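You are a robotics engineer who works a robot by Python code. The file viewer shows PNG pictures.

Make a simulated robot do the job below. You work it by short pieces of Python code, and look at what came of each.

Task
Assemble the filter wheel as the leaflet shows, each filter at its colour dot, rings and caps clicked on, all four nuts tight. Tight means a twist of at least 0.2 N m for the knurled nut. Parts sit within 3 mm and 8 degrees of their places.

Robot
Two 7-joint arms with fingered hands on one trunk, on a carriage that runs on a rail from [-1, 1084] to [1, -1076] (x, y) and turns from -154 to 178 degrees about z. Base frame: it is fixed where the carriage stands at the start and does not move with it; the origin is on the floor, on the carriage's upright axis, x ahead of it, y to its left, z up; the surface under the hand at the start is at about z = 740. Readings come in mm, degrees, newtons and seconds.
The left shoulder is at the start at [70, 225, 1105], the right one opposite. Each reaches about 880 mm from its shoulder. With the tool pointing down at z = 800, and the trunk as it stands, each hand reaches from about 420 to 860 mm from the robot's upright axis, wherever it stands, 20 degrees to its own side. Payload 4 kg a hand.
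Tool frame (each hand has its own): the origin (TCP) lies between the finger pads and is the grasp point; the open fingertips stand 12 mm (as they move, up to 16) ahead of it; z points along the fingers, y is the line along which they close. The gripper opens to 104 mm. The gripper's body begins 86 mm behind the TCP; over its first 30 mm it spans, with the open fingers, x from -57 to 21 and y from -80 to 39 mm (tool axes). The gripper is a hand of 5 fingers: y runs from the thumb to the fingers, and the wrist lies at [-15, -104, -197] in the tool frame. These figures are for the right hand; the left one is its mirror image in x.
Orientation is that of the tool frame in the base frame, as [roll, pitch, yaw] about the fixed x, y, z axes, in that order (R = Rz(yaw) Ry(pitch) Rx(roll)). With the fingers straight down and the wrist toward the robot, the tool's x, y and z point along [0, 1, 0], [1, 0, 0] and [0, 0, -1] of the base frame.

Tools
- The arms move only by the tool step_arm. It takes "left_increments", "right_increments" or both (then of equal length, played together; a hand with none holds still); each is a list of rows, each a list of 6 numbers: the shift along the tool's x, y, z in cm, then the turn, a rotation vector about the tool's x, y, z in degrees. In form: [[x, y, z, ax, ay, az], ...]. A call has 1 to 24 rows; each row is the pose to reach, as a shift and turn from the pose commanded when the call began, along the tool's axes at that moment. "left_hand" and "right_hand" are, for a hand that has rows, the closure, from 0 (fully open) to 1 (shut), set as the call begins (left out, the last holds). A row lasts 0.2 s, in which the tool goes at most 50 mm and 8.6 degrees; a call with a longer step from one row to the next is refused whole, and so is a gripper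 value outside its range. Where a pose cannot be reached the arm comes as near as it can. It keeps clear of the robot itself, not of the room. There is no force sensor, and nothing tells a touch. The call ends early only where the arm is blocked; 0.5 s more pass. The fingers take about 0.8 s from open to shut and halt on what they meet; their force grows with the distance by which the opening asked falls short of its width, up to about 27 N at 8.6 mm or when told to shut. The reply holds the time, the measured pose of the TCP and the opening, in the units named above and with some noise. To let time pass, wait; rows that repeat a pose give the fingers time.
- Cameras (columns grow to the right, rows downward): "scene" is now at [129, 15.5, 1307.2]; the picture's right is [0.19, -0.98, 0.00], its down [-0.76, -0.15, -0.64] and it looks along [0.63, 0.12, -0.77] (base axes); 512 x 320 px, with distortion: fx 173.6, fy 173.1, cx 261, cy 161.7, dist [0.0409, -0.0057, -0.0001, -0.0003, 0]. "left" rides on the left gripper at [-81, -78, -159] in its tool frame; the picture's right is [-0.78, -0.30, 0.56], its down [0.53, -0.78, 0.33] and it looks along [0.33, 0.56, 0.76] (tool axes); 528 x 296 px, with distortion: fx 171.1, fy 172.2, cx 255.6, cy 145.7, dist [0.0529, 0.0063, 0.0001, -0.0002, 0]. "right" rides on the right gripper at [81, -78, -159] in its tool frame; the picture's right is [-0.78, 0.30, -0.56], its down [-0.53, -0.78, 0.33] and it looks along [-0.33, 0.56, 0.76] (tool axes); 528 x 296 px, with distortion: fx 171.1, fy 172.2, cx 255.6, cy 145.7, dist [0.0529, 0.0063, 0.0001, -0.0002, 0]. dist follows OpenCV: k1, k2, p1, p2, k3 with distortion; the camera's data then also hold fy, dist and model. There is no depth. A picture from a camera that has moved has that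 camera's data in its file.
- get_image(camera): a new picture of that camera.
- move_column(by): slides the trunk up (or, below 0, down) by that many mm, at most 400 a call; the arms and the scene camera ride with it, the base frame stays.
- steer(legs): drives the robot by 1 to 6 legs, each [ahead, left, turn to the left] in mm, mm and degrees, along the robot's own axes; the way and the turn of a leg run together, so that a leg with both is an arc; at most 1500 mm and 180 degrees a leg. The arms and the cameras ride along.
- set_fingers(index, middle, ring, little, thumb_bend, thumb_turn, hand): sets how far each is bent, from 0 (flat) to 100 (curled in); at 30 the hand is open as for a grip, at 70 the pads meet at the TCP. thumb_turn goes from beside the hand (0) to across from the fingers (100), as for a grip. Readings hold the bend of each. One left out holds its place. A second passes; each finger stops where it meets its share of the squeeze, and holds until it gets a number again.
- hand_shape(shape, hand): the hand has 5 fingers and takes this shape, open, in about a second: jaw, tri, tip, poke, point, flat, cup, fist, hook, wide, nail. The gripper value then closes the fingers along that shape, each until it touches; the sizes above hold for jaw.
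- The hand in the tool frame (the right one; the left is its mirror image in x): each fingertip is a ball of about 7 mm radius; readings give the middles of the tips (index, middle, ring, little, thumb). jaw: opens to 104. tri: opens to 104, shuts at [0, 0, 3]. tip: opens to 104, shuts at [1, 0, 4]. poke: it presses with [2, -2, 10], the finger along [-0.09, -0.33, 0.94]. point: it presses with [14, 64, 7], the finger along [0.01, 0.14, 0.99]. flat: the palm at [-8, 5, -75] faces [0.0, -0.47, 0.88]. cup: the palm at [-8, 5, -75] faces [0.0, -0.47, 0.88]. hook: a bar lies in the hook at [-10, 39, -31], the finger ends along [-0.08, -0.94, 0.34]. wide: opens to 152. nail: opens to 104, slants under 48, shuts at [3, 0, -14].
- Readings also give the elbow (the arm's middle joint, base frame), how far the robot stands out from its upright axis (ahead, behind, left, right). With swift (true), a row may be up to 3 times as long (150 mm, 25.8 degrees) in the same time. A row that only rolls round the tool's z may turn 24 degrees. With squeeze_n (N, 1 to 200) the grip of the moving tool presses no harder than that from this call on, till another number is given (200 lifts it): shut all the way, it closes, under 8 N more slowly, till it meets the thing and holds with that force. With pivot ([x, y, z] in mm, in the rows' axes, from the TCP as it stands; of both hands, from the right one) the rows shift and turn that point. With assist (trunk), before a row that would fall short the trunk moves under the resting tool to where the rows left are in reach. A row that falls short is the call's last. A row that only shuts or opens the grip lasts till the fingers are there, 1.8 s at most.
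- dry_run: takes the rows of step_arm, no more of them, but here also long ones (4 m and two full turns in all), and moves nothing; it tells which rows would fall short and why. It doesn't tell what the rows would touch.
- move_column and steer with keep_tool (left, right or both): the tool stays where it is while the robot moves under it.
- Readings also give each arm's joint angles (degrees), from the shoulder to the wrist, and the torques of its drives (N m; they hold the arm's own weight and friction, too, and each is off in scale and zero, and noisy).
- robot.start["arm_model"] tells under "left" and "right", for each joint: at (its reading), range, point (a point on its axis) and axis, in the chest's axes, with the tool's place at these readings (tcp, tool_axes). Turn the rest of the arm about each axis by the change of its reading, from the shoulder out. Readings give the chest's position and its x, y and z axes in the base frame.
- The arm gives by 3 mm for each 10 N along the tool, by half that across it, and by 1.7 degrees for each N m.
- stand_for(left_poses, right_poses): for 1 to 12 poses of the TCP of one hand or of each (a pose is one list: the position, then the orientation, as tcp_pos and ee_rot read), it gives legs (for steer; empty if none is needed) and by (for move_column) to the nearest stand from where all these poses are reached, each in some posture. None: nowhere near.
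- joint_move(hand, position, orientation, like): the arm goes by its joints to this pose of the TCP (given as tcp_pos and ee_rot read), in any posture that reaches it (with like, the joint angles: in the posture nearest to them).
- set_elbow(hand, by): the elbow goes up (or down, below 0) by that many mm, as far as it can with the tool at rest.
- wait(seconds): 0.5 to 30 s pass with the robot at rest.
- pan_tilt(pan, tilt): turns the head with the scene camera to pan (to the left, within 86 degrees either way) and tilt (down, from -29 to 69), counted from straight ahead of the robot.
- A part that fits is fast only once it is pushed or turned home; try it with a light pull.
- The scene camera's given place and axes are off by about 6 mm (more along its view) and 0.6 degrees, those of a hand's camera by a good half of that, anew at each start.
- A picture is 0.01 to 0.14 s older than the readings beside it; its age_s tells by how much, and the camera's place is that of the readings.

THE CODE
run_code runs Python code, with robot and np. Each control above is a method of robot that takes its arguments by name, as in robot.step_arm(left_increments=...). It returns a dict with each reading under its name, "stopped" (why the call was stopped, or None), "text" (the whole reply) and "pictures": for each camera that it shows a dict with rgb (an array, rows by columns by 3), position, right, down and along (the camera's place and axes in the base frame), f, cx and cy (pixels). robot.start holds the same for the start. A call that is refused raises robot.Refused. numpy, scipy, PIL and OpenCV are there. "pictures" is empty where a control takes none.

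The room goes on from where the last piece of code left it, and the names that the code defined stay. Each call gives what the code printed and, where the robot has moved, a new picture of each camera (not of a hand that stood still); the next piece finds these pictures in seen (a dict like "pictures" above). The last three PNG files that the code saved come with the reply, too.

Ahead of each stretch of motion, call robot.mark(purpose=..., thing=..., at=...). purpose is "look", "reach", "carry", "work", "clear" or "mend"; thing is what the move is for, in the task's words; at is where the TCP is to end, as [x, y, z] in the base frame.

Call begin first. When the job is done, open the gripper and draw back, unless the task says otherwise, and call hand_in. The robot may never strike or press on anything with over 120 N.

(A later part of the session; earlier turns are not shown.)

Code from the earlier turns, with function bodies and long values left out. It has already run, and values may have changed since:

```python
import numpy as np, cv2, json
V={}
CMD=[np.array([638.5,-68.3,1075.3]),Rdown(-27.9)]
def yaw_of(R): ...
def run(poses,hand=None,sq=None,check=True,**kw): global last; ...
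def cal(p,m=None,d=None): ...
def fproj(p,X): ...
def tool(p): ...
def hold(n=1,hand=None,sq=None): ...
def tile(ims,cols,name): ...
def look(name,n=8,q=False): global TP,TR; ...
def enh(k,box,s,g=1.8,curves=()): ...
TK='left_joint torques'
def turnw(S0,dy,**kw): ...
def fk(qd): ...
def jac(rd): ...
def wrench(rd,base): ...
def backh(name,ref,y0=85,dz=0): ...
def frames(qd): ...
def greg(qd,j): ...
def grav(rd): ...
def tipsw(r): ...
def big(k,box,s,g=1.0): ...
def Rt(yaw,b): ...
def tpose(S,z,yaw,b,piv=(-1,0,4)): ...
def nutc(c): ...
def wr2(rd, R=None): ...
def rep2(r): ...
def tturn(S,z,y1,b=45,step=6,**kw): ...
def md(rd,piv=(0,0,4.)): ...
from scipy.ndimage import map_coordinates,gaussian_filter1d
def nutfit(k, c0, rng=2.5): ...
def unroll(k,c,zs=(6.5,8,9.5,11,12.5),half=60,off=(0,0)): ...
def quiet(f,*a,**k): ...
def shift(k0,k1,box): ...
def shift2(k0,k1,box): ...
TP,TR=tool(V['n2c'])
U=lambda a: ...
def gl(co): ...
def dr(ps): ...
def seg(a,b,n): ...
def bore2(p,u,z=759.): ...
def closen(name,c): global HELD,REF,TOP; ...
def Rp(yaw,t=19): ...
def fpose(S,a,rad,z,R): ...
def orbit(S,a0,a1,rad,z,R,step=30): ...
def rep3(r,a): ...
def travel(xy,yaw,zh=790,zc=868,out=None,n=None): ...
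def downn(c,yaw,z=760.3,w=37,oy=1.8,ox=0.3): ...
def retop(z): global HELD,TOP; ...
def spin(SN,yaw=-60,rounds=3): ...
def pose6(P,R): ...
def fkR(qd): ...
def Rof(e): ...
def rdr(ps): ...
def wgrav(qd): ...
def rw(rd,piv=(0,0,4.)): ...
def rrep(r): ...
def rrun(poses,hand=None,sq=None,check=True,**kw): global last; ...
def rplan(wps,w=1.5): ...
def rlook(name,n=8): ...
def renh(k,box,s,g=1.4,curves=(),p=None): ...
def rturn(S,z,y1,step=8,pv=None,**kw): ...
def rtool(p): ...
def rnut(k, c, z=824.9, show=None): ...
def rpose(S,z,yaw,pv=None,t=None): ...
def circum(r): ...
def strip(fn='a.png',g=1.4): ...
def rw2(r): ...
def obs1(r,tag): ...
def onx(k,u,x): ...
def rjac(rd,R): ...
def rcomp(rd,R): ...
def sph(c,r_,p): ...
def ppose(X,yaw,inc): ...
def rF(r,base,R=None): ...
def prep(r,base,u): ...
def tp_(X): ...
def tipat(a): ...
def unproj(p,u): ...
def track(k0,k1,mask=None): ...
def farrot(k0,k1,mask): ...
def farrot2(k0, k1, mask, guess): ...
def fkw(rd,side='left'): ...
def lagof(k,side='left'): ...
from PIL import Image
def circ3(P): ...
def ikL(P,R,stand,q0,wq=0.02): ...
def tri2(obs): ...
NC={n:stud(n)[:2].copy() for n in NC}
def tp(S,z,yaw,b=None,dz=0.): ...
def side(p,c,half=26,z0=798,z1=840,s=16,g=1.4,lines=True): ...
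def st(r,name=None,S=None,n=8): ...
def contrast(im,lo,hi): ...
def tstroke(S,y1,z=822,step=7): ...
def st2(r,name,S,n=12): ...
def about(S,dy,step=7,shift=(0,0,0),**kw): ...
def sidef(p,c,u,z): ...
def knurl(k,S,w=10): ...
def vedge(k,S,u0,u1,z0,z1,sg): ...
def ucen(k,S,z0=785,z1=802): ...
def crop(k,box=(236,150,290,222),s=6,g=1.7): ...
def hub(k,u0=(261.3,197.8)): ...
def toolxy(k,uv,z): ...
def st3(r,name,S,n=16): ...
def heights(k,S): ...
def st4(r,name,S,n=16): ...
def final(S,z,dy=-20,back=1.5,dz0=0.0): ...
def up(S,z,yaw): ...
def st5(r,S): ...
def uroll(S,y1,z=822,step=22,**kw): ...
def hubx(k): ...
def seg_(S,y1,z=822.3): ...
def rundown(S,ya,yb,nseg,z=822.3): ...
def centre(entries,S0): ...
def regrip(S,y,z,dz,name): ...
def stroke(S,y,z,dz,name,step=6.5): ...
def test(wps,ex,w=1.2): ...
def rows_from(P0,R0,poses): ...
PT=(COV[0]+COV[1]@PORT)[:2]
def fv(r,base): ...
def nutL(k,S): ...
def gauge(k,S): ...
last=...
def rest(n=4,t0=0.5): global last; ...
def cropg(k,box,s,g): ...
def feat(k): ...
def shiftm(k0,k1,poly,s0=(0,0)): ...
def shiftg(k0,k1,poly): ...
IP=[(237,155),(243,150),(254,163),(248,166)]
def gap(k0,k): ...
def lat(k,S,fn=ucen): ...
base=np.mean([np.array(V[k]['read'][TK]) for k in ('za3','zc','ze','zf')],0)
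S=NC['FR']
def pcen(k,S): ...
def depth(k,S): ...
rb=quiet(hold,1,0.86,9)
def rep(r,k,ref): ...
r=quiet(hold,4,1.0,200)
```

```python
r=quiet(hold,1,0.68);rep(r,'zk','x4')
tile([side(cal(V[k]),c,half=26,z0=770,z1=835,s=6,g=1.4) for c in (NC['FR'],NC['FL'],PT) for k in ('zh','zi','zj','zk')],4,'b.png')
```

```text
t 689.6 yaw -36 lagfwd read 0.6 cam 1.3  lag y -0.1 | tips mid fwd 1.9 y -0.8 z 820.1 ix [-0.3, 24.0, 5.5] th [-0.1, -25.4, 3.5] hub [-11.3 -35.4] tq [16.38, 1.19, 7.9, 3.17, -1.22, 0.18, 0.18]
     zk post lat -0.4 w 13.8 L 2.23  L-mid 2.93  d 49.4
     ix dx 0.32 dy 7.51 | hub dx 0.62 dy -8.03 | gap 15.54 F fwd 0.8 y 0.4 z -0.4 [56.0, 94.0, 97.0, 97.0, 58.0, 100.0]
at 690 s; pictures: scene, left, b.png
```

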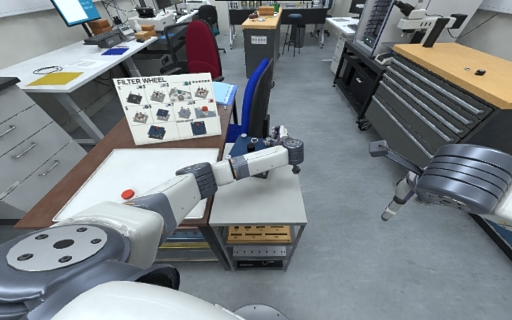

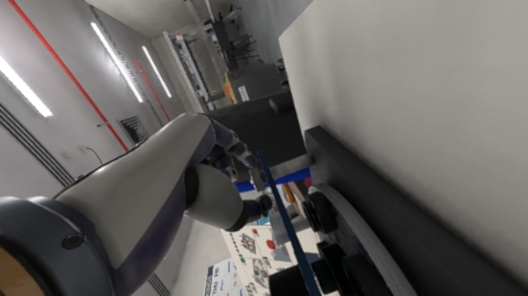

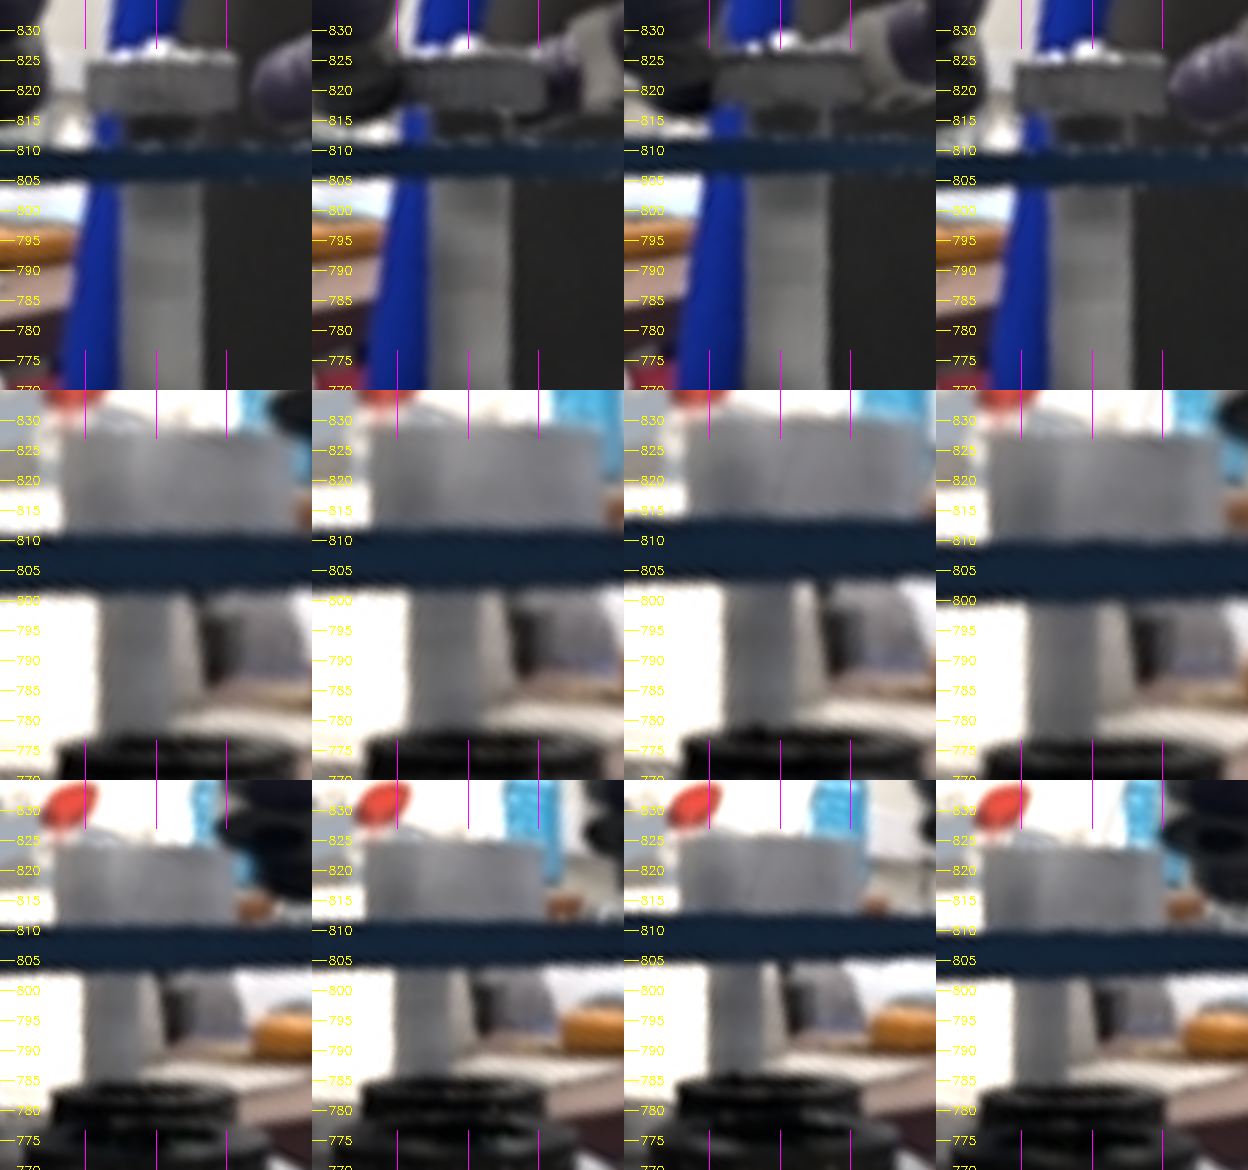

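```python
def hub2(k,k0='x4'):
    s=shiftg(k0,k,[(255,192),(262,190),(264,204),(257,206)]);return toolxy(k,hub(k,np.array([261.,197.5])+s),-22)[:2]
def gap2(k,k0='x4'):
    s=shiftg(k0,k,IP);c=np.array([246.,158.]);a=toolxy(k,c+s,-12)-toolxy(k,c,-12);h=hub2(k)-hub2(k0);rd=V[k]['read'];ft=np.array(rd['left_fingertips'])
    return '%-7s t %.1f yaw %4.0f ix %5.2f %5.2f hub %5.2f %5.2f gap %5.2f | d %.1f w %.1f mid bend %.0f'%(k,rd['time_s'],yaw_of(V[k]['cmd'][1]),a[0],a[1],h[0],h[1],a[1]-h[1],ft[0,1]-ft[4,1],rd['left_gripper_width'],rd['left_bend'][1])
for k in ['t4','t5','t6','t7','t8','t11','t12','t13','t14','t15','t16','t17','t18','n2c','n2c-68','n2c-76','n2g','u2','u3','u5','u6','x2','x3','x4','x5','x6','x7','z8','z9','za0','za1','zd','zg','z3','z5','zi','v2','v3','v4','v5','v6','w1','w2','w3','w4','w5','w6','w7','w8','w9','z0']:
    try:print(gap2(k))
    except Exception as e:print(k,e)
```

```text
t4      t 544.7 yaw  -55 ix -0.22  0.85 hub  0.27  0.25 gap  0.60 | d 29.8 w 16.7 mid bend 97
t5      t 545.9 yaw  -76 ix -0.48  0.48 hub  0.06  0.21 gap  0.27 | d 32.6 w 16.3 mid bend 100
t6      t 547.0 yaw  -97 ix -0.02 -0.14 hub -0.01 -0.22 gap  0.09 | d 32.4 w 16.0 mid bend 100
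t7      t 548.4 yaw -125 ix -0.33 -0.40 hub -0.03 -0.30 gap -0.10 | d 32.4 w 16.1 mid bend 100
t8      t 549.5 yaw -143 ix -0.12 -0.38 hub -0.11 -0.36 gap -0.01 | d 32.4 w 16.1 mid bend 100
t11     t 555.7 yaw  -52 ix -0.76  0.24 hub  0.35 -0.14 gap  0.38 | d 32.9 w 16.1 mid bend 97
t12     t 557.1 yaw  -87 ix -1.45  0.49 hub  0.17  0.25 gap  0.25 | d 32.9 w 16.3 mid bend 100
t13     t 559.4 yaw -122 ix -0.51 -0.19 hub  0.17  0.02 gap -0.22 | d 32.2 w 16.2 mid bend 100
t14     t 560.5 yaw -143 ix -0.17 -0.14 hub  0.19  0.01 gap -0.15 | d 31.2 w 16.2 mid bend 100
t15     t 566.2 yaw  -52 ix -1.20 -0.55 hub  0.20 -0.23 gap -0.33 | d 31.6 w 14.9 mid bend 97
t16     t 567.8 yaw  -92 ix -0.23 -0.59 hub -0.04 -0.00 gap -0.58 | d 31.6 w 14.8 mid bend 100
t17     t 569.0 yaw -120 ix -0.80 -0.85 hub -0.27  0.03 gap -0.88 | d 31.6 w 14.9 mid bend 100
t18     t 570.2 yaw -144 ix -0.30 -0.78 hub -0.30 -0.05 gap -0.73 | d 31.6 w 14.9 mid bend 100
n2c     t 376.6 yaw  -60 ix -0.03  0.72 hub  0.66  0.24 gap  0.48 | d 33.3 w 16.1 mid bend 97
n2c-68  t 377.6 yaw  -68 ix  0.17  0.90 hub  0.05  1.18 gap -0.28 | d 32.7 w 16.0 mid bend 100
n2c-76  t 378.4 yaw  -76 ix  0.01  0.61 hub -0.57  1.32 gap -0.71 | d 32.1 w 15.4 mid bend 100
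n2g     t 382.9 yaw  -76 ix -0.31 -0.37 hub -0.04  0.39 gap -0.76 | d 31.9 w 15.0 mid bend 97
u2      t 576.7 yaw  -72 ix  0.05 -1.12 hub  0.37 -2.68 gap  1.55 | d 32.5 w 18.8 mid bend 95
u3      t 577.9 yaw  -96 ix  0.69 -1.63 hub  0.06  0.19 gap -1.82 | d 30.6 w 15.6 mid bend 100
u5      t 580.4 yaw  -96 ix -0.21 -0.71 hub  0.22 -0.27 gap -0.43 | d 32.5 w 15.8 mid bend 97
u6      t 581.6 yaw -116 ix -0.48 -0.11 hub -0.59  0.99 gap -1.10 | d 31.4 w 15.1 mid bend 100
x2      t 612.7 yaw -121 ix  0.53  0.18 hub  0.22 -0.18 gap  0.35 | d 32.1 w 16.8 mid bend 96
x3      t 614.0 yaw -147 ix  0.50  0.57 hub -0.20  1.06 gap -0.50 | d 31.9 w 16.6 mid bend 100
x4      t 618.1 yaw -120 ix  0.00  0.00 hub  0.00  0.00 gap  0.00 | d 33.2 w 15.8 mid bend 97
x5      t 619.5 yaw -144 ix  0.34  0.27 hub -0.04  0.99 gap -0.72 | d 31.1 w 16.2 mid bend 100
x6      t 623.3 yaw -120 ix -0.38 -0.53 hub  0.63  0.21 gap -0.74 | d 30.7 w 15.6 mid bend 97
x7      t 624.3 yaw -142 ix  0.16 -0.15 hub -0.08  1.60 gap -1.75 | d 31.6 w 15.1 mid bend 100
z8      t 669.2 yaw  -11 ix -0.18  1.26 hub -0.02 -0.17 gap  1.43 | d 32.8 w 18.2 mid bend 97
z9      t 670.0 yaw  -11 ix  0.41  1.50 hub  2.14  0.47 gap  1.03 | d 32.9 w 17.8 mid bend 100
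za0     t 670.5 yaw  -11 ix  0.33  1.52 hub -2.57  2.59 gap -1.08 | d 32.9 w 17.8 mid bend 100
za1     t 671.0 yaw  -11 ix  0.39  1.52 hub  2.29  0.58 gap  0.95 | d 32.9 w 17.9 mid bend 100
zd      t 680.3 yaw  -36 ix -0.25 -0.83 hub  0.21  0.35 gap -1.19 | d 30.9 w 14.7 mid bend 97
zg      t 683.8 yaw  -36 ix  0.39 -1.48 hub  1.04  2.01 gap -3.49 | d 26.1 w 16.3 mid bend 97
z3      t 664.7 yaw  -11 ix  0.36  0.52 hub  0.53 -3.44 gap  3.96 | d 33.6 w 22.8 mid bend 97
z5      t 666.4 yaw  -11 ix -0.27  0.44 hub -1.20 -3.17 gap  3.61 | d 35.5 w 22.2 mid bend 100
zi      t 687.2 yaw  -36 ix -0.43 -0.48 hub  0.92 -3.86 gap  3.38 | d 32.0 w 19.7 mid bend 96
v2      t 590.3 yaw   62 ix -0.83  2.32 hub  0.28 -1.52 gap  3.85 | d 32.9 w 21.5 mid bend 97
v3      t 591.6 yaw  -14 ix  0.13  2.37 hub -0.14 -1.31 gap  3.68 | d 33.8 w 20.9 mid bend 100
v4      t 593.0 yaw  -90 ix  0.03  2.28 hub -0.45 -1.63 gap  3.91 | d 34.4 w 21.0 mid bend 100
v5      t 597.7 yaw   62 ix -0.89  2.85 hub  0.21 -0.93 gap  3.78 | d 34.8 w 21.6 mid bend 96
v6      t 599.0 yaw  -14 ix -0.01  2.67 hub -0.23 -1.16 gap  3.82 | d 34.2 w 21.2 mid bend 100
w1      t 600.2 yaw  -90 ix  3.97  1.86 hub -0.30 -1.29 gap  3.15 | d 34.2 w 21.5 mid bend 100
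w2      t 606.4 yaw  -14 ix  0.35  1.99 hub -0.67 -1.66 gap  3.66 | d 34.7 w 21.4 mid bend 100
w3      t 607.6 yaw  -90 ix -0.15  2.14 hub -2.44 -1.82 gap  3.96 | d 33.2 w 22.8 mid bend 100
w4      t 634.6 yaw -100 ix -1.48  2.38 hub  0.90 -2.45 gap  4.82 | d 34.4 w 22.5 mid bend 100
w5      t 641.4 yaw -100 ix -1.21  2.90 hub  0.71 -0.79 gap  3.68 | d 34.1 w 20.1 mid bend 100
w6      t 647.6 yaw  -19 ix  0.53  2.62 hub -0.54 -1.70 gap  4.32 | d 34.8 w 23.2 mid bend 100
w7      t 649.0 yaw -100 ix -0.78  2.85 hub  0.19 -1.75 gap  4.61 | d 34.0 w 21.6 mid bend 100
w8      t 655.8 yaw  -19 ix  1.08  1.72 hub -1.08 -2.10 gap  3.82 | d 33.8 w 22.4 mid bend 100
w9      t 656.7 yaw  -50 ix -0.41  2.16 hub -0.49 -2.36 gap  4.51 | d 33.8 w 22.6 mid bend 100
z0      t 659.2 yaw  -22 ix -0.62  1.80 hub  0.39 -2.83 gap  4.62 | d 33.6 w 23.4 mid bend 94
at 690 s; pictures: none, as the robot has not moved
```

```python
NC['FR']=np.array([756.6,-167.6]);S=NC['FR']
def rep(r,k,ref=None):
    ft=np.array(r['left_fingertips']);p=look(k,16,q=True);y=yaw_of(CMD[1]);lag=(np.array(r['left_tcp_pos'])+TP)/2-CMD[0]
    print('t %.1f yaw %.0f w %.1f lag fwd %.1f y %.1f z %.1f'%(r['time_s'],y,r['left_gripper_width'],lag@U(y+90),lag@U(y),lag[2]),'ix',ft[0].tolist(),'th',ft[4].tolist(),'tipz %.1f'%(CMD[0]+lag+CMD[1]@((ft[0]+ft[4])/2))[2]);depth(k,S)
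    if r['left_gripper_width']<25:print('    ',gap2(k))
def swing(y,z,dz=0.,step=8.3,**kw):
    y0=yaw_of(CMD[1]);n=max(1,int(np.ceil(abs(y-y0)/step-1e-6)));return quiet(run,[tp(S,z,a,dz=dz) for a in np.linspace(y0,y,n+1)[1:]],**kw)
r=swing(-10,821.3,-0.3);rep(r,'za4')
r=quiet(hold,1,0.9,9);rep(r,'za5')
tile([side(cal(V[k]),S,half=32,z0=790,z1=842,s=12,g=1.5) for k in ('za4','za5')],2,'a.png')
```

```text
t 691.0 yaw -10 w 30.9 lag fwd 0.4 y 0.2 z -0.3 ix [-0.3, 24.0, 5.5] th [-0.1, -25.4, 3.5] tipz 820.5
     za4 post lat 0.9 w 12.7 L 1.13  L-mid 1.83  d 49.4
t 692.1 yaw -10 w 19.6 lag fwd 0.8 y -0.1 z -0.8 ix [-0.7, 15.9, 3.8] th [-0.2, -17.6, 3.4] tipz 820.2
     za5 post lat 0.7 w 12.8 L 1.77  L-mid 2.62  d 33.5
     za5     t 692.1 yaw  -10 ix  0.21  0.24 hub  0.26 -2.57 gap  2.81 | d 33.5 w 19.6 mid bend 96
at 692 s; pictures: scene, left, a.png
```

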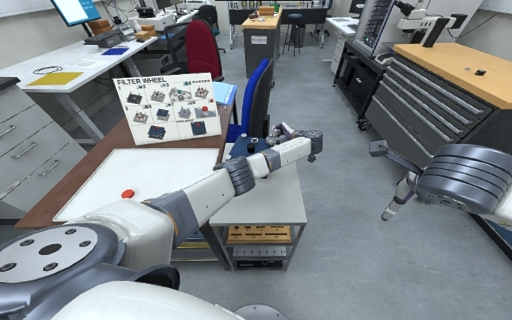

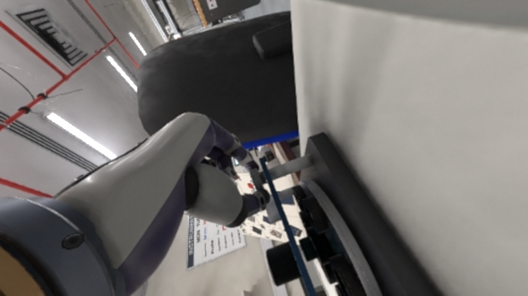

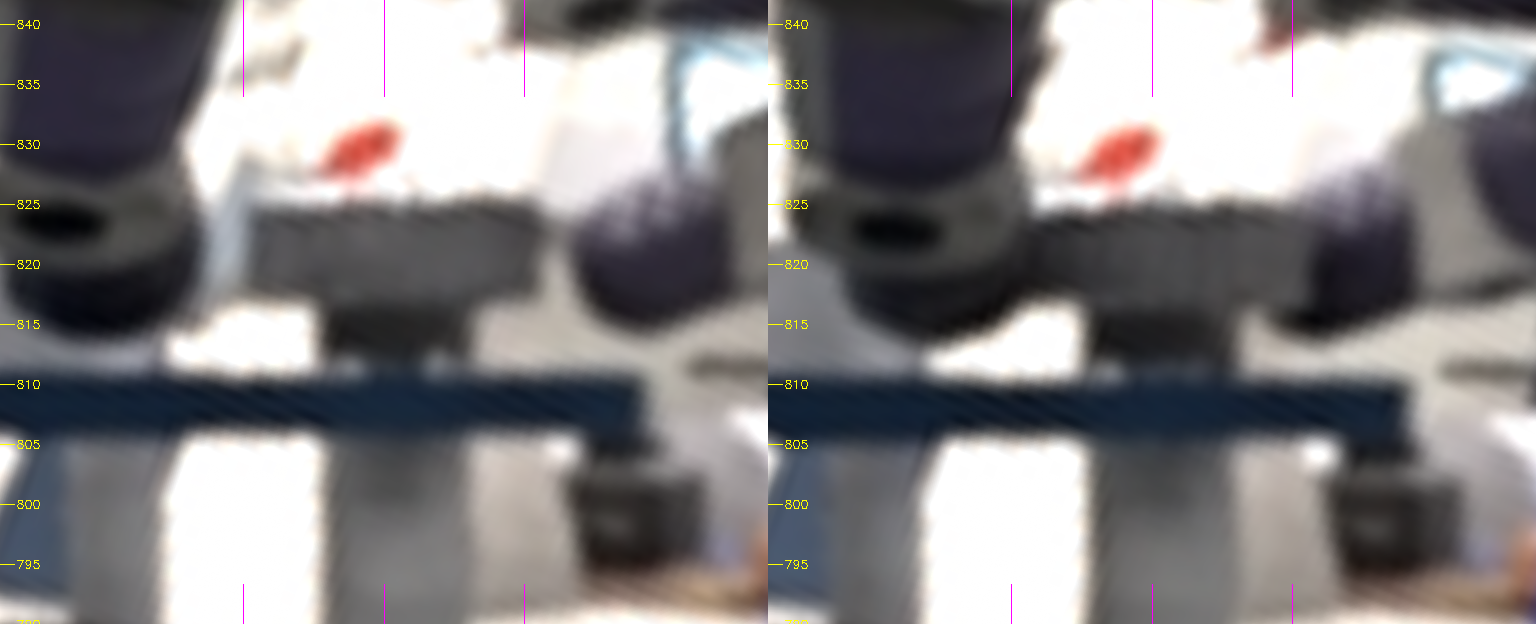

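```python
import inspect
robot.mark(purpose='work',thing='far-right knurled nut',at=[float(v) for v in tp(S,821.3,-52,dz=0.9)[0]])
ps=[tp(S,821.3,y,dz=d) for y,d in ((-11,0.6),(-14,0.9),(-18,0.9),(-24,0.9),(-30,0.9))]
r=quiet(run,ps,1.0,200);rep(r,'zb1')
tile([crop('za5',(226,140,306,230),6,1.4),crop('zb1',(226,140,306,230),6,1.4)],2,'a.png')
```

```text
t 693.5 yaw -30 w 16.8 lag fwd 5.4 y -0.2 z -0.6 ix [-1.3, 15.1, 3.6] th [0.8, -16.1, 2.0] tipz 821.3
     zb1 post lat 0.7 w 13.1 L 3.34  L-mid 3.84  d 31.2
     zb1     t 693.5 yaw  -30 ix -0.46 -0.12 hub  0.56 -0.29 gap  0.17 | d 31.2 w 16.8 mid bend 100
at 694 s; pictures: scene, left, a.png
```

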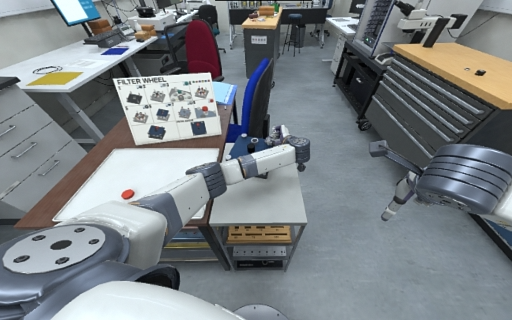

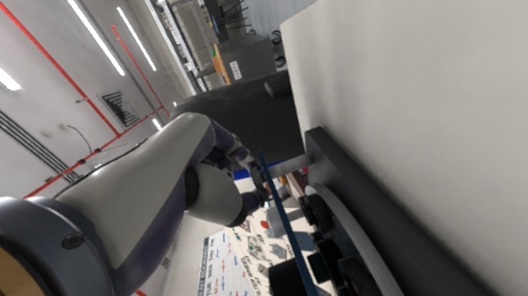

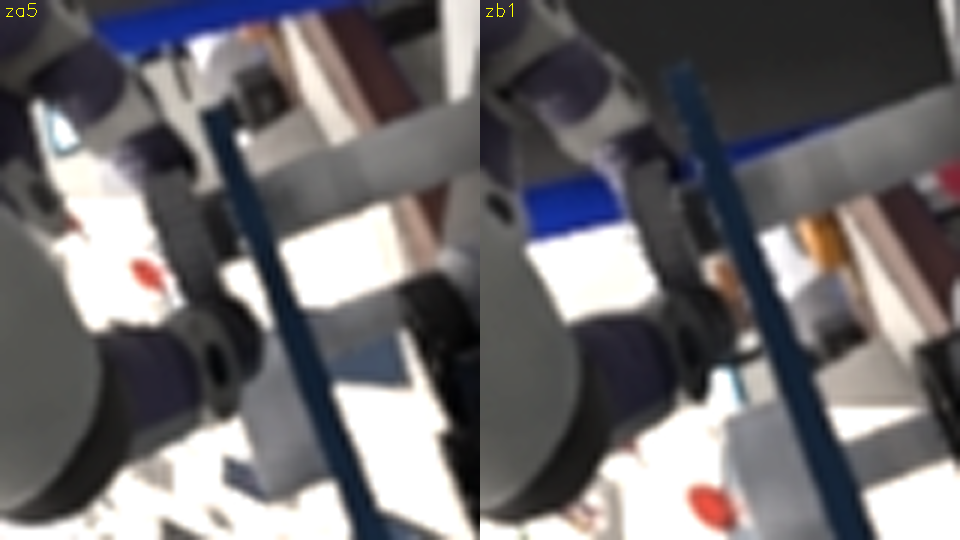

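```python
for k in [k for k in V if k.startswith('za')]+['zb1']:
    p=V[k];rd=p['read'];c=p['cmd'];y=yaw_of(c[1]);T,_=tool(p);l1=np.array(rd['left_tcp_pos'])-c[0];l2=T-c[0]
    print(k,'t %.1f yaw %.0f'%(rd['time_s'],y),'read fwd %.1f y %.1f z %.1f'%(l1@U(y+90),l1@U(y),l1[2]),'cam fwd %.1f y %.1f'%(l2@U(y+90),l2@U(y)),'w',rd['left_gripper_width'],rd['left_fingertips'][0],rd['left_fingertips'][4],rd[TK])
print([k for k in V][-80:])
```

```text
za0 t 670.5 yaw -11 read fwd 1.3 y 0.2 z 6.8 cam fwd 0.2 y 0.3 w 17.8 [0.6, 16.6, 3.7] [3.3, -16.3, 1.8] [11.62, -1.62, 4.92, 2.08, 1.36, 0.7, 0.44]
za1 t 671.0 yaw -11 read fwd 1.4 y 0.2 z 6.9 cam fwd 0.2 y 0.3 w 17.9 [0.6, 16.6, 3.7] [2.7, -16.3, 1.9] [11.62, -1.66, 5.05, 1.96, 1.38, 0.7, 0.45]
za2 t 673.6 yaw -11 read fwd -3.8 y -0.5 z 10.0 cam fwd -10.7 y 0.7 w 12.2 [-4.4, -8.0, -6.0] [-15.7, 19.4, -13.0] [8.95, 0.37, 4.44, -0.03, 1.49, 1.26, 0.02]
za3 t 678.3 yaw -36 read fwd -0.5 y -1.7 z 0.7 cam fwd 0.1 y -0.4 w 37.1 [-0.5, 25.4, 3.5] [-0.2, -25.7, 3.4] [15.93, 0.28, 7.53, 3.16, -1.39, 0.27, 0.18]
za4 t 691.0 yaw -10 read fwd 0.2 y 0.1 z -0.2 cam fwd 0.6 y 0.4 w 30.9 [-0.3, 24.0, 5.5] [-0.1, -25.4, 3.5] [18.03, -0.67, 4.84, 3.74, -1.25, 0.06, 0.11]
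za5 t 692.1 yaw -10 read fwd 0.7 y 0.1 z -0.6 cam fwd 1.0 y -0.2 w 19.6 [-0.7, 15.9, 3.8] [-0.2, -17.6, 3.4] [18.33, -0.99, 4.81, 3.9, -1.31, 0.25, 0.15]
zb1 t 693.5 yaw -30 read fwd 5.0 y 0.0 z -0.6 cam fwd 5.8 y -0.3 w 16.8 [-1.3, 15.1, 3.6] [0.8, -16.1, 2.0] [17.64, -2.4, 6.79, 4.87, -1.11, 0.74, 0.15]
['t0', 't1', 't2', 't3', 't4', 't5', 't6', 't7', 't8', 't9', 't10', 't11', 't12', 't13', 't14', 't15', 't16', 't17', 't18', 't19', 'u1', 'u2', 'u3', 'u4', 'u5', 'u6', 'u7', 'v1', 'v2', 'v3', 'v4', 'v5', 'v6', 'w1', 'w2', 'w3', 'x1', 'x2', 'x3', 'x4o', 'x4', 'x5', 'x6o', 'x6', 'x7', 'x8', 'y1', 'w4', 'w5', 'w6', 'w7', 'w8', 'w9', 'z0', 'z1', 'z2', 'z3', 'z4', 'z5', 'z6', 'z7', 'z8', 'z9', 'za0', 'za1', 'za2', 'zb', 'za3', 'zc', 'zd', 'ze', 'zf', 'zg', 'zh', 'zi', 'zj', 'zk', 'za4', 'za5', 'zb1']
at 694 s; pictures: none, as the robot has not moved
```

```python
ks=list(V);i0=ks.index('t0')
for k in ks[i0-25:]:
    p=V[k]
    if 'read' not in p or 'cmd' not in p: continue
    rd=p['read'];c=p['cmd'];y=yaw_of(c[1]);T,_=tool(p);l1=np.array(rd['left_tcp_pos'])-c[0];l2=T-c[0]
    if c[1][2,2]<-0.8: continue
    nm=min(NC,key=lambda n:np.linalg.norm(NC[n]-c[0][:2]))
    print('%-5s %s t %.1f yaw %4.0f'%(k,nm,rd['time_s'],y),'fwd %4.1f/%4.1f y %4.1f z %4.1f'%(l1@U(y+90),l2@U(y+90),l1@U(y),l1[2]),'w %.1f'%rd['left_gripper_width'],rd['left_fingertips'][0],rd['left_fingertips'][4],'cz %.1f'%c[0][2],'b%.0f'%np.degrees(np.arccos(-c[1][2,2])))
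```

```text
_w    NL t 378.4 yaw  -76 fwd  1.3/ 0.4 y  0.3 z  0.6 w 15.4 [-0.2, 16.3, 3.7] [-3.0, -15.8, 2.9] cz 824.3 b45
t1    NR t 541.5 yaw  -55 fwd  0.0/ 0.6 y -0.2 z  1.5 w 40.2 [-0.6, 27.1, 3.7] [0.3, -28.7, 3.7] cz 843.5 b68
t2    NR t 542.6 yaw  -55 fwd -0.3/ 0.8 y  0.1 z -1.0 w 31.4 [-0.8, 25.0, 4.3] [0.0, -24.9, 3.1] cz 822.0 b68
t3    NR t 543.2 yaw  -55 fwd -0.1/-0.1 y  0.5 z  0.1 w 33.0 [-0.3, 23.7, 3.5] [0.0, -24.9, 3.1] cz 824.2 b68
t4    NR t 544.7 yaw  -55 fwd  0.0/ 0.1 y  0.1 z  0.2 w 16.7 [0.0, 14.9, 3.8] [-0.1, -14.9, 2.6] cz 824.2 b68
t5    NR t 545.9 yaw  -76 fwd -0.3/-0.8 y -0.1 z -0.5 w 16.3 [-0.8, 15.5, 3.7] [-1.2, -17.1, 3.2] cz 824.2 b68
t6    NR t 547.0 yaw  -97 fwd  0.3/ 0.3 y -0.0 z  1.2 w 16.0 [-1.3, 15.3, 4.0] [-1.2, -17.1, 3.2] cz 824.2 b68
t7    NR t 548.4 yaw -125 fwd -0.2/-1.0 y  0.4 z -0.3 w 16.1 [-1.3, 15.3, 4.0] [-1.2, -17.1, 3.2] cz 824.2 b68
t8    NR t 549.5 yaw -143 fwd -1.2/-1.4 y -0.6 z  0.3 w 16.1 [-1.3, 15.3, 4.0] [-1.2, -17.1, 3.2] cz 824.2 b68
t9    NR t 550.8 yaw -143 fwd -0.4/ 0.1 y  0.2 z  0.8 w 36.7 [-0.2, 24.5, 3.5] [0.4, -26.4, 2.7] cz 824.2 b68
t10   NR t 554.1 yaw  -52 fwd  0.6/-0.3 y -0.6 z  0.1 w 36.5 [-0.2, 24.5, 3.5] [0.4, -26.4, 2.7] cz 823.5 b68
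t11   NR t 555.7 yaw  -52 fwd  0.6/ 0.6 y -0.1 z  0.5 w 16.1 [-0.7, 16.5, 4.9] [0.0, -16.4, 2.8] cz 823.5 b68
t12   NR t 557.1 yaw  -87 fwd -0.7/ 1.0 y -1.0 z  0.8 w 16.3 [-0.7, 16.5, 4.9] [0.0, -16.4, 2.8] cz 823.5 b68
t13   NR t 559.4 yaw -122 fwd -0.1/-1.1 y -1.3 z  0.4 w 16.2 [-0.9, 14.8, 4.0] [-1.1, -17.4, 3.0] cz 823.3 b68
t14   NR t 560.5 yaw -143 fwd -1.2/-1.0 y -0.4 z  1.5 w 16.2 [-0.9, 14.8, 4.0] [0.3, -16.4, 3.4] cz 823.3 b68
t15   NR t 566.2 yaw  -52 fwd  0.1/ 0.7 y -0.4 z -0.1 w 14.9 [-0.9, 14.6, 3.7] [-0.1, -17.0, 2.4] cz 823.3 b68
t16   NR t 567.8 yaw  -92 fwd -0.6/ 0.7 y -0.6 z -0.5 w 14.8 [-0.9, 14.6, 3.7] [-0.1, -17.0, 2.4] cz 823.2 b68
t17   NR t 569.0 yaw -120 fwd  0.4/-0.3 y -0.9 z -0.7 w 14.9 [-0.9, 14.6, 3.7] [-0.1, -17.0, 2.4] cz 823.4 b68
t18   NR t 570.2 yaw -144 fwd -0.4/-2.4 y -0.8 z  0.8 w 14.9 [-0.9, 14.6, 3.7] [-0.1, -17.0, 2.4] cz 823.4 b68
t19   NR t 571.7 yaw -144 fwd -0.4/-1.6 y -0.9 z  0.8 w 38.3 [0.2, 26.2, 4.0] [-0.2, -26.8, 2.6] cz 823.4 b68
u1    NL t 574.7 yaw  -72 fwd  0.0/ 0.6 y -1.0 z  1.4 w 38.3 [0.2, 26.2, 4.0] [-0.2, -26.8, 2.6] cz 823.5 b68
u2    NL t 576.7 yaw  -72 fwd  0.7/ 1.5 y -0.4 z  0.3 w 18.8 [-0.8, 14.2, 3.4] [-0.8, -18.3, 2.1] cz 821.8 b68
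u3    NL t 577.9 yaw  -96 fwd  3.1/ 4.3 y -2.5 z  0.6 w 15.6 [0.1, 14.1, 3.9] [-1.1, -16.5, 2.4] cz 821.8 b68
u4    NL t 578.8 yaw  -96 fwd  1.2/ 0.8 y -1.2 z -0.0 w 32.3 [0.2, 21.2, 4.1] [-0.9, -23.3, 2.0] cz 822.7 b68
u5    NL t 580.4 yaw  -96 fwd  0.7/ 1.8 y  1.0 z  0.3 w 15.8 [-1.5, 15.0, 3.7] [0.3, -17.5, 3.7] cz 822.7 b68
u6    NL t 581.6 yaw -116 fwd  1.2/ 1.8 y -1.4 z -0.2 w 15.1 [-0.8, 16.4, 4.7] [-2.7, -15.0, 1.8] cz 822.8 b68
u7    NL t 583.0 yaw -116 fwd  0.8/ 0.5 y -2.3 z  0.6 w 36.7 [0.4, 24.9, 3.9] [-0.5, -26.9, 3.6] cz 822.8 b68
x1    FL t 611.3 yaw -121 fwd  1.5/-0.1 y  0.0 z -0.4 w 32.6 [-0.2, 22.8, 3.8] [0.3, -24.5, 3.1] cz 823.2 b66
x2    FL t 612.7 yaw -121 fwd -0.5/ 0.3 y -0.4 z  0.6 w 16.8 [-1.3, 15.3, 4.0] [-0.6, -16.8, 3.3] cz 822.3 b66
x3    FL t 614.0 yaw -147 fwd -1.3/-1.0 y -2.7 z  0.4 w 16.6 [-0.1, 16.3, 4.4] [-0.7, -15.6, 2.3] cz 822.4 b66
x4o   FL t 616.7 yaw -120 fwd -0.1/ 0.0 y -0.1 z -1.2 w 29.9 [0.4, 23.1, 3.4] [-0.6, -23.9, 3.2] cz 822.6 b66
x4    FL t 618.1 yaw -120 fwd -0.4/ 1.3 y -1.7 z -0.0 w 15.8 [-1.3, 16.2, 3.8] [-1.1, -17.0, 3.1] cz 822.6 b66
x5    FL t 619.5 yaw -144 fwd -0.5/ 0.1 y -1.7 z  0.1 w 16.2 [-0.9, 15.9, 3.6] [-1.1, -15.2, 1.9] cz 822.6 b66
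x6o   FL t 621.9 yaw -120 fwd -0.5/-0.2 y  0.2 z -0.5 w 31.6 [-0.2, 23.2, 4.2] [-0.2, -24.3, 2.8] cz 822.7 b66
x6    FL t 623.3 yaw -120 fwd  2.4/ 2.0 y -0.1 z -0.5 w 15.6 [-1.0, 14.5, 4.3] [0.0, -16.2, 3.4] cz 822.7 b66
x7    FL t 624.3 yaw -142 fwd  3.8/ 3.9 y -2.2 z  0.1 w 15.1 [0.9, 16.7, 3.9] [-0.9, -14.9, 2.4] cz 822.7 b66
x8    FL t 625.9 yaw -142 fwd -0.9/-0.8 y -1.1 z -1.2 w 36.0 [-0.3, 25.2, 4.0] [0.0, -25.5, 3.2] cz 822.7 b66
z1    FR t 662.7 yaw  -11 fwd  0.5/ 1.3 y -0.1 z  0.6 w 34.3 [0.2, 24.9, 4.1] [0.2, -24.9, 3.2] cz 825.6 b66
z2    FR t 663.4 yaw  -11 fwd  1.5/ 0.2 y  0.2 z -0.7 w 34.3 [0.2, 24.9, 4.1] [0.2, -24.9, 3.2] cz 824.2 b66
z3    FR t 664.7 yaw  -11 fwd  0.7/ 1.8 y -0.2 z  0.8 w 22.8 [0.5, 15.0, 4.0] [-0.4, -18.6, 2.7] cz 824.2 b66
z4    FR t 665.5 yaw  -11 fwd -0.4/ 0.9 y  0.1 z  2.8 w 22.4 [0.6, 15.3, 3.5] [2.3, -19.3, 2.5] cz 815.2 b66
z5    FR t 666.4 yaw  -11 fwd  1.8/ 0.8 y  0.6 z -0.7 w 22.2 [-0.8, 15.0, 3.0] [-2.9, -20.5, 2.7] cz 827.2 b66
z6    FR t 667.2 yaw  -11 fwd  0.6/ 0.6 y  0.5 z -1.5 w 23.6 [-0.8, 15.0, 3.0] [-2.9, -20.5, 2.7] cz 827.2 b66
z7    FR t 668.1 yaw  -11 fwd  0.7/ 0.9 y  0.3 z -0.0 w 27.0 [-0.7, 17.6, 3.9] [-2.0, -21.9, 3.6] cz 824.2 b66
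z8    FR t 669.2 yaw  -11 fwd  1.2/ 1.9 y  0.4 z -1.0 w 18.2 [0.6, 16.6, 3.7] [-1.0, -16.2, 2.9] cz 824.2 b66
z9    FR t 670.0 yaw  -11 fwd  1.3/ 0.2 y  0.3 z  6.8 w 17.8 [0.6, 16.6, 3.7] [3.3, -16.3, 1.8] cz 812.7 b66
za0   FR t 670.5 yaw  -11 fwd  1.3/ 0.2 y  0.2 z  6.8 w 17.8 [0.6, 16.6, 3.7] [3.3, -16.3, 1.8] cz 812.7 b66
za1   FR t 671.0 yaw  -11 fwd  1.4/ 0.2 y  0.2 z  6.9 w 17.9 [0.6, 16.6, 3.7] [2.7, -16.3, 1.9] cz 812.7 b66
za2   FR t 673.6 yaw  -11 fwd -3.8/-10.7 y -0.5 z 10.0 w 12.2 [-4.4, -8.0, -6.0] [-15.7, 19.4, -13.0] cz 812.7 b66
zb    FR t 676.9 yaw  -11 fwd  1.6/ 1.5 y  0.4 z -0.3 w 37.0 [1.2, 24.4, 3.9] [-0.2, -25.7, 3.4] cz 847.6 b66
za3   FR t 678.3 yaw  -36 fwd -0.5/ 0.1 y -1.7 z  0.7 w 37.1 [-0.5, 25.4, 3.5] [-0.2, -25.7, 3.4] cz 822.6 b66
zc    FR t 678.9 yaw  -36 fwd  1.7/ 0.9 y -0.5 z -0.0 w 30.3 [-1.0, 18.5, 2.9] [-0.8, -19.1, 1.6] cz 822.4 b66
zd    FR t 680.3 yaw  -36 fwd -2.9/-1.0 y  1.0 z  0.3 w 14.7 [0.6, 14.7, 3.8] [-0.5, -16.2, 1.8] cz 822.4 b66
ze    FR t 681.6 yaw  -36 fwd  1.2/ 2.0 y -0.7 z -0.9 w 34.1 [-0.3, 23.5, 3.4] [1.1, -23.9, 3.0] cz 822.4 b66
zf    FR t 682.2 yaw  -36 fwd  1.8/ 1.2 y -0.4 z -1.4 w 34.3 [-0.3, 23.5, 3.4] [1.1, -23.9, 3.0] cz 822.5 b66
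zg    FR t 683.8 yaw  -36 fwd -2.8/-3.7 y -0.2 z -0.8 w 16.3 [-1.2, 13.0, 2.8] [-0.5, -13.1, 2.2] cz 822.5 b66
zh    FR t 685.1 yaw  -36 fwd  0.6/ 2.0 y -1.4 z -0.9 w 37.0 [-0.7, 24.7, 4.5] [-0.4, -25.5, 3.9] cz 822.5 b66
zi    FR t 687.2 yaw  -36 fwd  1.7/ 3.5 y -0.3 z -0.3 w 19.7 [-1.5, 14.1, 3.9] [-0.3, -17.9, 2.7] cz 823.0 b66
zj    FR t 688.2 yaw  -36 fwd  6.9/ 9.3 y -1.9 z -0.0 w 14.7 [-0.8, 10.2, 3.2] [1.3, -11.6, 1.5] cz 823.0 b66
zk    FR t 689.6 yaw  -36 fwd  0.6/ 1.3 y -0.1 z -0.9 w 31.6 [-0.3, 24.0, 5.5] [-0.1, -25.4, 3.5] cz 823.0 b66
za4   FR t 691.0 yaw  -10 fwd  0.2/ 0.6 y  0.1 z -0.2 w 30.9 [-0.3, 24.0, 5.5] [-0.1, -25.4, 3.5] cz 822.8 b66
za5   FR t 692.1 yaw  -10 fwd  0.7/ 1.0 y  0.1 z -0.6 w 19.6 [-0.7, 15.9, 3.8] [-0.2, -17.6, 3.4] cz 822.8 b66
zb1   FR t 693.5 yaw  -30 fwd  5.0/ 5.8 y  0.0 z -0.6 w 16.8 [-1.3, 15.1, 3.6] [0.8, -16.1, 2.0] cz 823.3 b66
at 694 s; pictures: none, as the robot has not moved
```

```python
def dep2(k,S_):
    p=cal(V[k]);c,w=pcen(k,S_);d=S_-p['position'][:2];d/=np.linalg.norm(d);X=np.r_[S_+c*np.array([d[1],-d[0]]),821.5];L=toolxy(k,fproj(p,X[None])[0],3.5)
    s=shiftg('x4',k,IP);c0=np.array([246.,158.]);a=toolxy(k,c0+s,-12)-toolxy(k,c0,-12);h=hub2(k)-hub2('x4')
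    return c,w,L[1],a[1],h[1],L[1]-(a[1]+h[1])/2
for k in ['t4','t5','t6','t7','t8','t11','t12','t13','t14','t15','t16','t17','t18','u2','u3','u5','u6','x2','x3','x4','x5','x6','x7','z3','z8','zd','zg','zi','zj','za5','zb1']:
    c=V[k]['cmd'];S_=(c[0]+c[1]@np.array([-0.2,0,3.6]))[:2];rd=V[k]['read'];y=yaw_of(c[1]);T,_=tool(V[k]);lag=((np.array(rd['left_tcp_pos'])+T)/2-c[0])@U(y+90)
    try:print('%-4s yaw %4.0f lag %4.1f w %.1f'%(k,y,lag,rd['left_gripper_width']),'post c %.1f w %.1f L %.2f ix %.2f hub %.2f -> %.2f'%dep2(k,S_))
    except Exception as e:print(k,e)
```

```text
t4   yaw  -55 lag  0.0 w 16.7 post c 0.6 w 13.5 L 0.23 ix 0.85 hub 0.25 -> -0.32
t5   yaw  -76 lag -0.6 w 16.3 post c -0.4 w 13.4 L -0.01 ix 0.48 hub 0.21 -> -0.36
t6   yaw  -97 lag  0.3 w 16.0 post c -2.2 w 13.0 L -0.66 ix -0.14 hub -0.22 -> -0.48
t7   yaw -125 lag -0.6 w 16.1 post c -1.0 w 13.1 L -0.19 ix -0.40 hub -0.30 -> 0.16
t8   yaw -143 lag -1.3 w 16.1 post c -0.2 w 12.6 L -0.43 ix -0.38 hub -0.36 -> -0.06
t11  yaw  -52 lag  0.6 w 16.1 post c -0.4 w 13.7 L 1.13 ix 0.24 hub -0.14 -> 1.08
t12  yaw  -87 lag  0.1 w 16.3 post c -0.8 w 13.1 L 1.24 ix 0.49 hub 0.25 -> 0.87
t13  yaw -122 lag -0.6 w 16.2 post c 0.8 w 13.8 L 0.86 ix -0.19 hub 0.02 -> 0.95
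t14  yaw -143 lag -1.1 w 16.2 post c 0.8 w 12.7 L 1.15 ix -0.14 hub 0.01 -> 1.21
t15  yaw  -52 lag  0.4 w 14.9 post c 1.2 w 13.7 L 1.09 ix -0.55 hub -0.23 -> 1.48
t16  yaw  -92 lag  0.1 w 14.8 post c -1.8 w 14.0 L 0.15 ix -0.59 hub -0.00 -> 0.45
t17  yaw -120 lag  0.1 w 14.9 post c 0.2 w 13.0 L 1.56 ix -0.85 hub 0.03 -> 1.97
t18  yaw -144 lag -1.4 w 14.9 post c 4.9 w 14.0 L 5.10 ix -0.78 hub -0.05 -> 5.51
u2   yaw  -72 lag  1.1 w 18.8 post c -0.6 w 13.5 L 0.39 ix -1.12 hub -2.68 -> 2.29
u3   yaw  -96 lag  3.7 w 15.6 post c -0.3 w 13.7 L 3.81 ix -1.63 hub 0.19 -> 4.53
u5   yaw  -96 lag  1.2 w 15.8 post c -1.0 w 13.5 L 0.90 ix -0.71 hub -0.27 -> 1.39
u6   yaw -116 lag  1.5 w 15.1 post c -1.2 w 13.9 L 2.88 ix -0.11 hub 0.99 -> 2.44
x2   yaw -121 lag -0.1 w 16.8 post c -0.7 w 13.0 L 0.60 ix 0.18 hub -0.18 -> 0.61
x3   yaw -147 lag -1.1 w 16.6 post c 4.9 w 14.0 L 6.84 ix 0.57 hub 1.06 -> 6.03
x4   yaw -120 lag  0.5 w 15.8 post c -0.4 w 13.1 L 1.59 ix 0.00 hub 0.00 -> 1.59
x5   yaw -144 lag -0.2 w 16.2 post c 0.1 w 14.0 L 3.22 ix 0.27 hub 0.99 -> 2.58
x6   yaw -120 lag  2.2 w 15.6 post c 0.4 w 13.2 L 2.25 ix -0.53 hub 0.21 -> 2.41
x7   yaw -142 lag  3.9 w 15.1 post c -0.2 w 13.2 L 4.59 ix -0.15 hub 1.60 -> 3.87
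z3   yaw  -11 lag  1.2 w 22.8 post c -0.8 w 12.7 L -0.26 ix 0.52 hub -3.44 -> 1.20
z8   yaw  -11 lag  1.6 w 18.2 post c 0.9 w 12.6 L 1.20 ix 1.26 hub -0.17 -> 0.66
zd   yaw  -36 lag -2.0 w 14.7 post c -0.5 w 13.2 L -0.93 ix -0.83 hub 0.35 -> -0.69
zg   yaw  -36 lag -3.3 w 16.3 post c 0.7 w 13.5 L -0.47 ix -1.48 hub 2.01 -> -0.73
zi   yaw  -36 lag  2.6 w 19.7 post c 0.3 w 13.7 L 3.19 ix -0.48 hub -3.86 -> 5.36
zj   yaw  -36 lag  8.1 w 14.7 post c 1.2 w 13.8 L 7.89 ix -2.49 hub 0.63 -> 8.82
za5  yaw  -10 lag  0.8 w 19.6 post c 0.8 w 12.8 L 1.76 ix 0.24 hub -2.57 -> 2.93
zb1  yaw  -30 lag  5.4 w 16.8 post c 0.4 w 13.0 L 3.35 ix -0.12 hub -0.29 -> 3.56
at 694 s; pictures: none, as the robot has not moved
```

```python
robot.mark(purpose='work',thing='far-right knurled nut',at=[float(v) for v in tp(S,820.8,-10,dz=2.0)[0]])
quiet(hold,1,0.70)
r=swing(-10,820.8,2.0);rep(r,'zb2');print(dep2('zb2',S))
r=quiet(hold,1,0.9,9);rep(r,'zb3');print(dep2('zb3',S))
tile([crop(k,(226,140,306,230),6,1.4) for k in ('za5','zb2','zb3')],3,'a.png')
```

```text
t 696.0 yaw -10 w 32.2 lag fwd 1.1 y -0.2 z -0.2 ix [0.0, 23.9, 4.3] th [0.4, -23.4, 2.7] tipz 821.8
     zb2 post lat 1.3 w 12.6 L 0.57  L-mid 0.32  d 47.3
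(np.float64(1.2500000000002167), np.float64(12.600000000000179), np.float64(0.566744971165221), np.float64(6.950586934693845), np.float64(-4.872581607319255), np.float64(-0.4722576925220743))
t 697.2 yaw -10 w 20.8 lag fwd 1.3 y -0.2 z -0.5 ix [-1.4, 15.3, 3.9] th [0.3, -19.0, 3.3] tipz 820.8
     zb3 post lat 0.5 w 12.6 L 0.28  L-mid 2.13  d 34.3
     zb3     t 697.2 yaw  -10 ix -0.13  0.47 hub  0.55 -2.94 gap  3.41 | d 34.3 w 20.8 mid bend 96
(np.float64(0.45000000000020535), np.float64(12.600000000000179), np.float64(0.27657463326187326), np.float64(0.46887934723849867), np.float64(-2.9374933007329815), np.float64(1.5108816100091147))
at 697 s; pictures: scene, left, a.png
```

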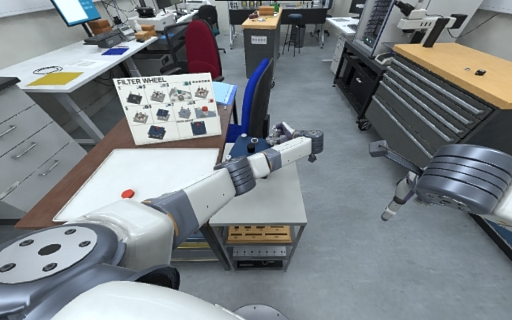

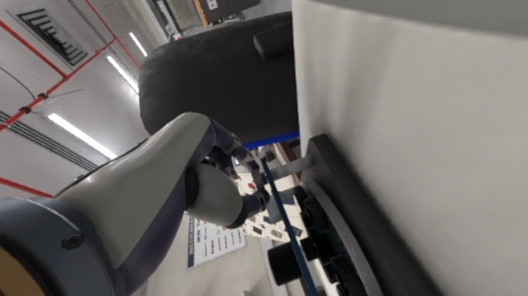

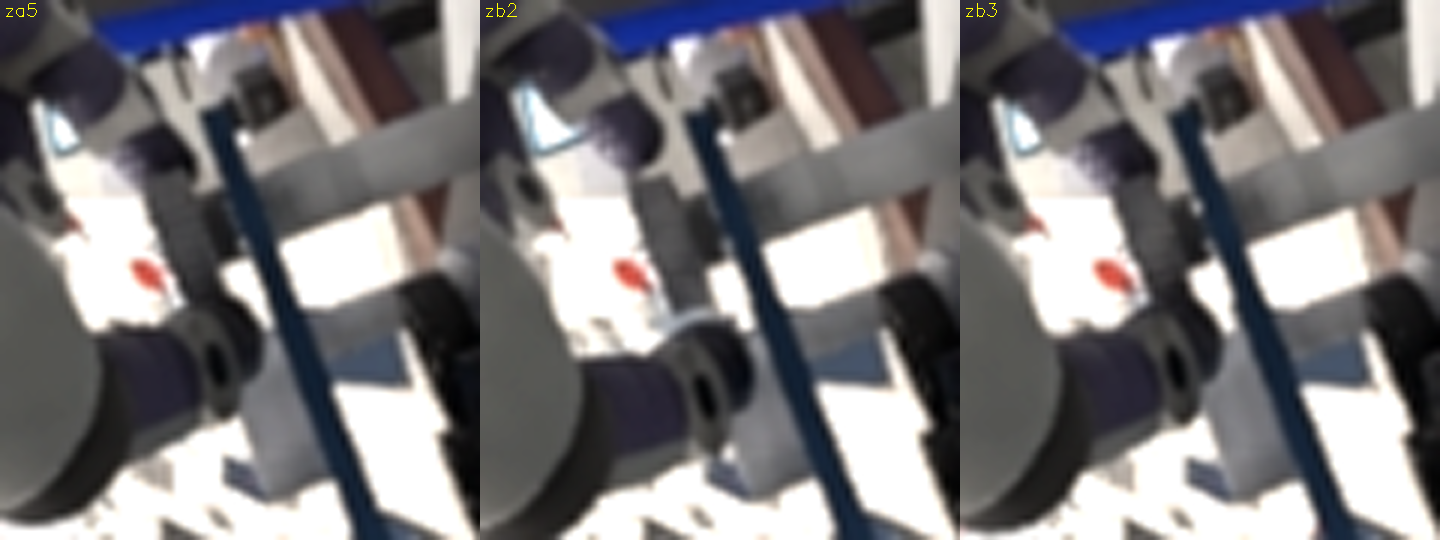

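```python
ps=[tp(S,820.8,y,dz=2.0) for y in (-10.5,-13,-17,-22,-28)]
r=quiet(run,ps,1.0,200);rep(r,'zb4');print(np.round(dep2('zb4',S),2))
tile([crop(k,(226,140,306,230),6,1.4) for k in ('zb3','zb4','u6')],3,'a.png')
```

```text
t 698.7 yaw -28 w 17.3 lag fwd 1.6 y -0.2 z 0.6 ix [-1.4, 15.3, 3.9] th [0.5, -16.6, 2.9] tipz 822.1
     zb4 post lat 0.7 w 13.2 L 0.88  L-mid 1.53  d 31.9
     zb4     t 698.7 yaw  -28 ix -0.36  0.36 hub  0.58 -0.29 gap  0.65 | d 31.9 w 17.3 mid bend 100
[ 0.7  13.2   0.88  0.36 -0.29  0.84]
at 699 s; pictures: scene, left, a.png
```

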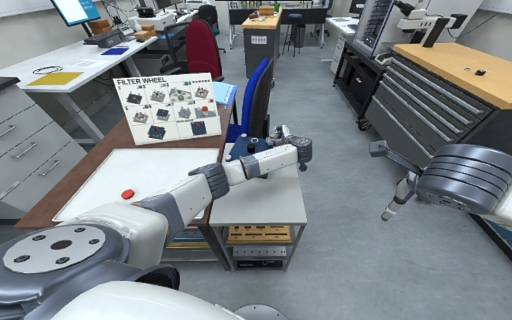

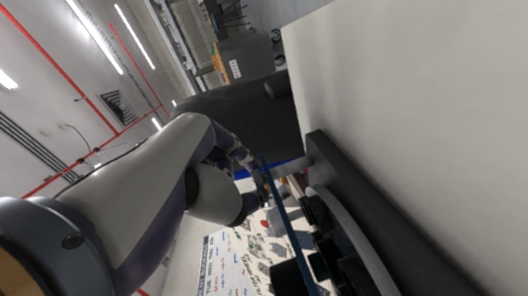

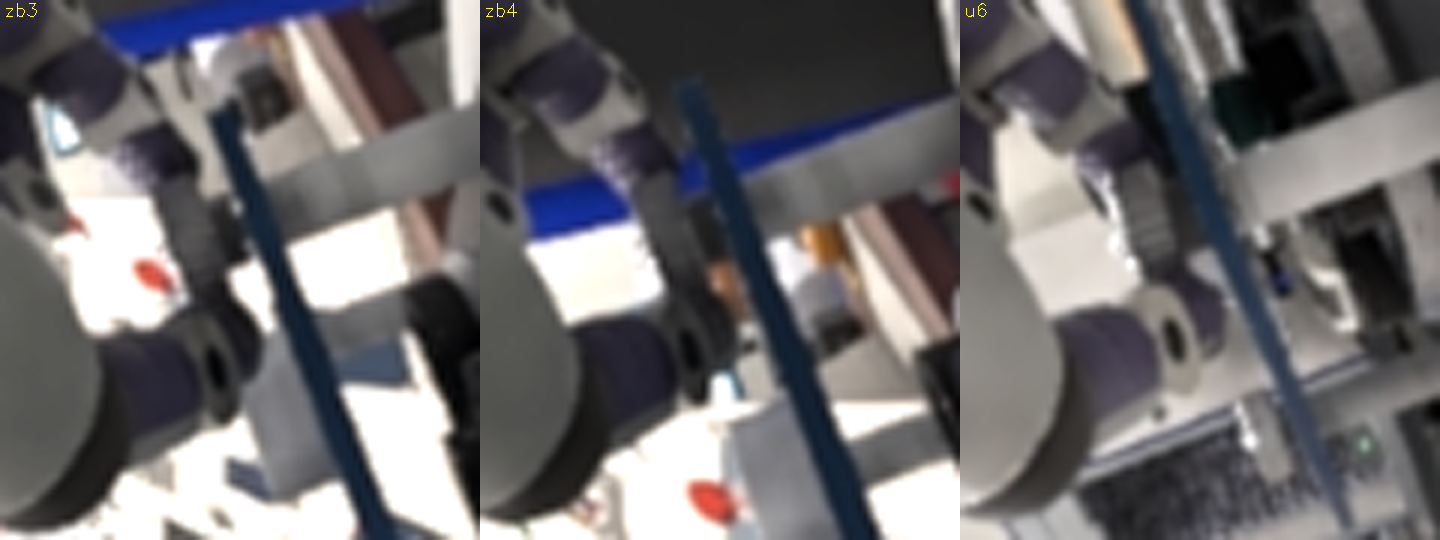

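```python
r=swing(-52,820.8,2.0,step=6.1);rep(r,'zb5');print(np.round(dep2('zb5',S),2))
tile([crop(k,(226,140,306,230),6,1.4) for k in ('zb4','zb5')],3,'a.png')
```

```text
t 700.0 yaw -52 w 17.4 lag fwd 0.4 y -0.8 z -0.5 ix [-1.4, 15.3, 3.9] th [0.5, -16.6, 2.9] tipz 821.0
     zb5 post lat 0.4 w 13.6 L 0.94  L-mid 1.59  d 31.9
     zb5     t 700.0 yaw  -52 ix -0.28  0.59 hub  0.79 -2.11 gap  2.69 | d 31.9 w 17.4 mid bend 100
[ 0.38 13.55  0.94  0.59 -2.11  1.7 ]
at 700 s; pictures: scene, left, a.png
```

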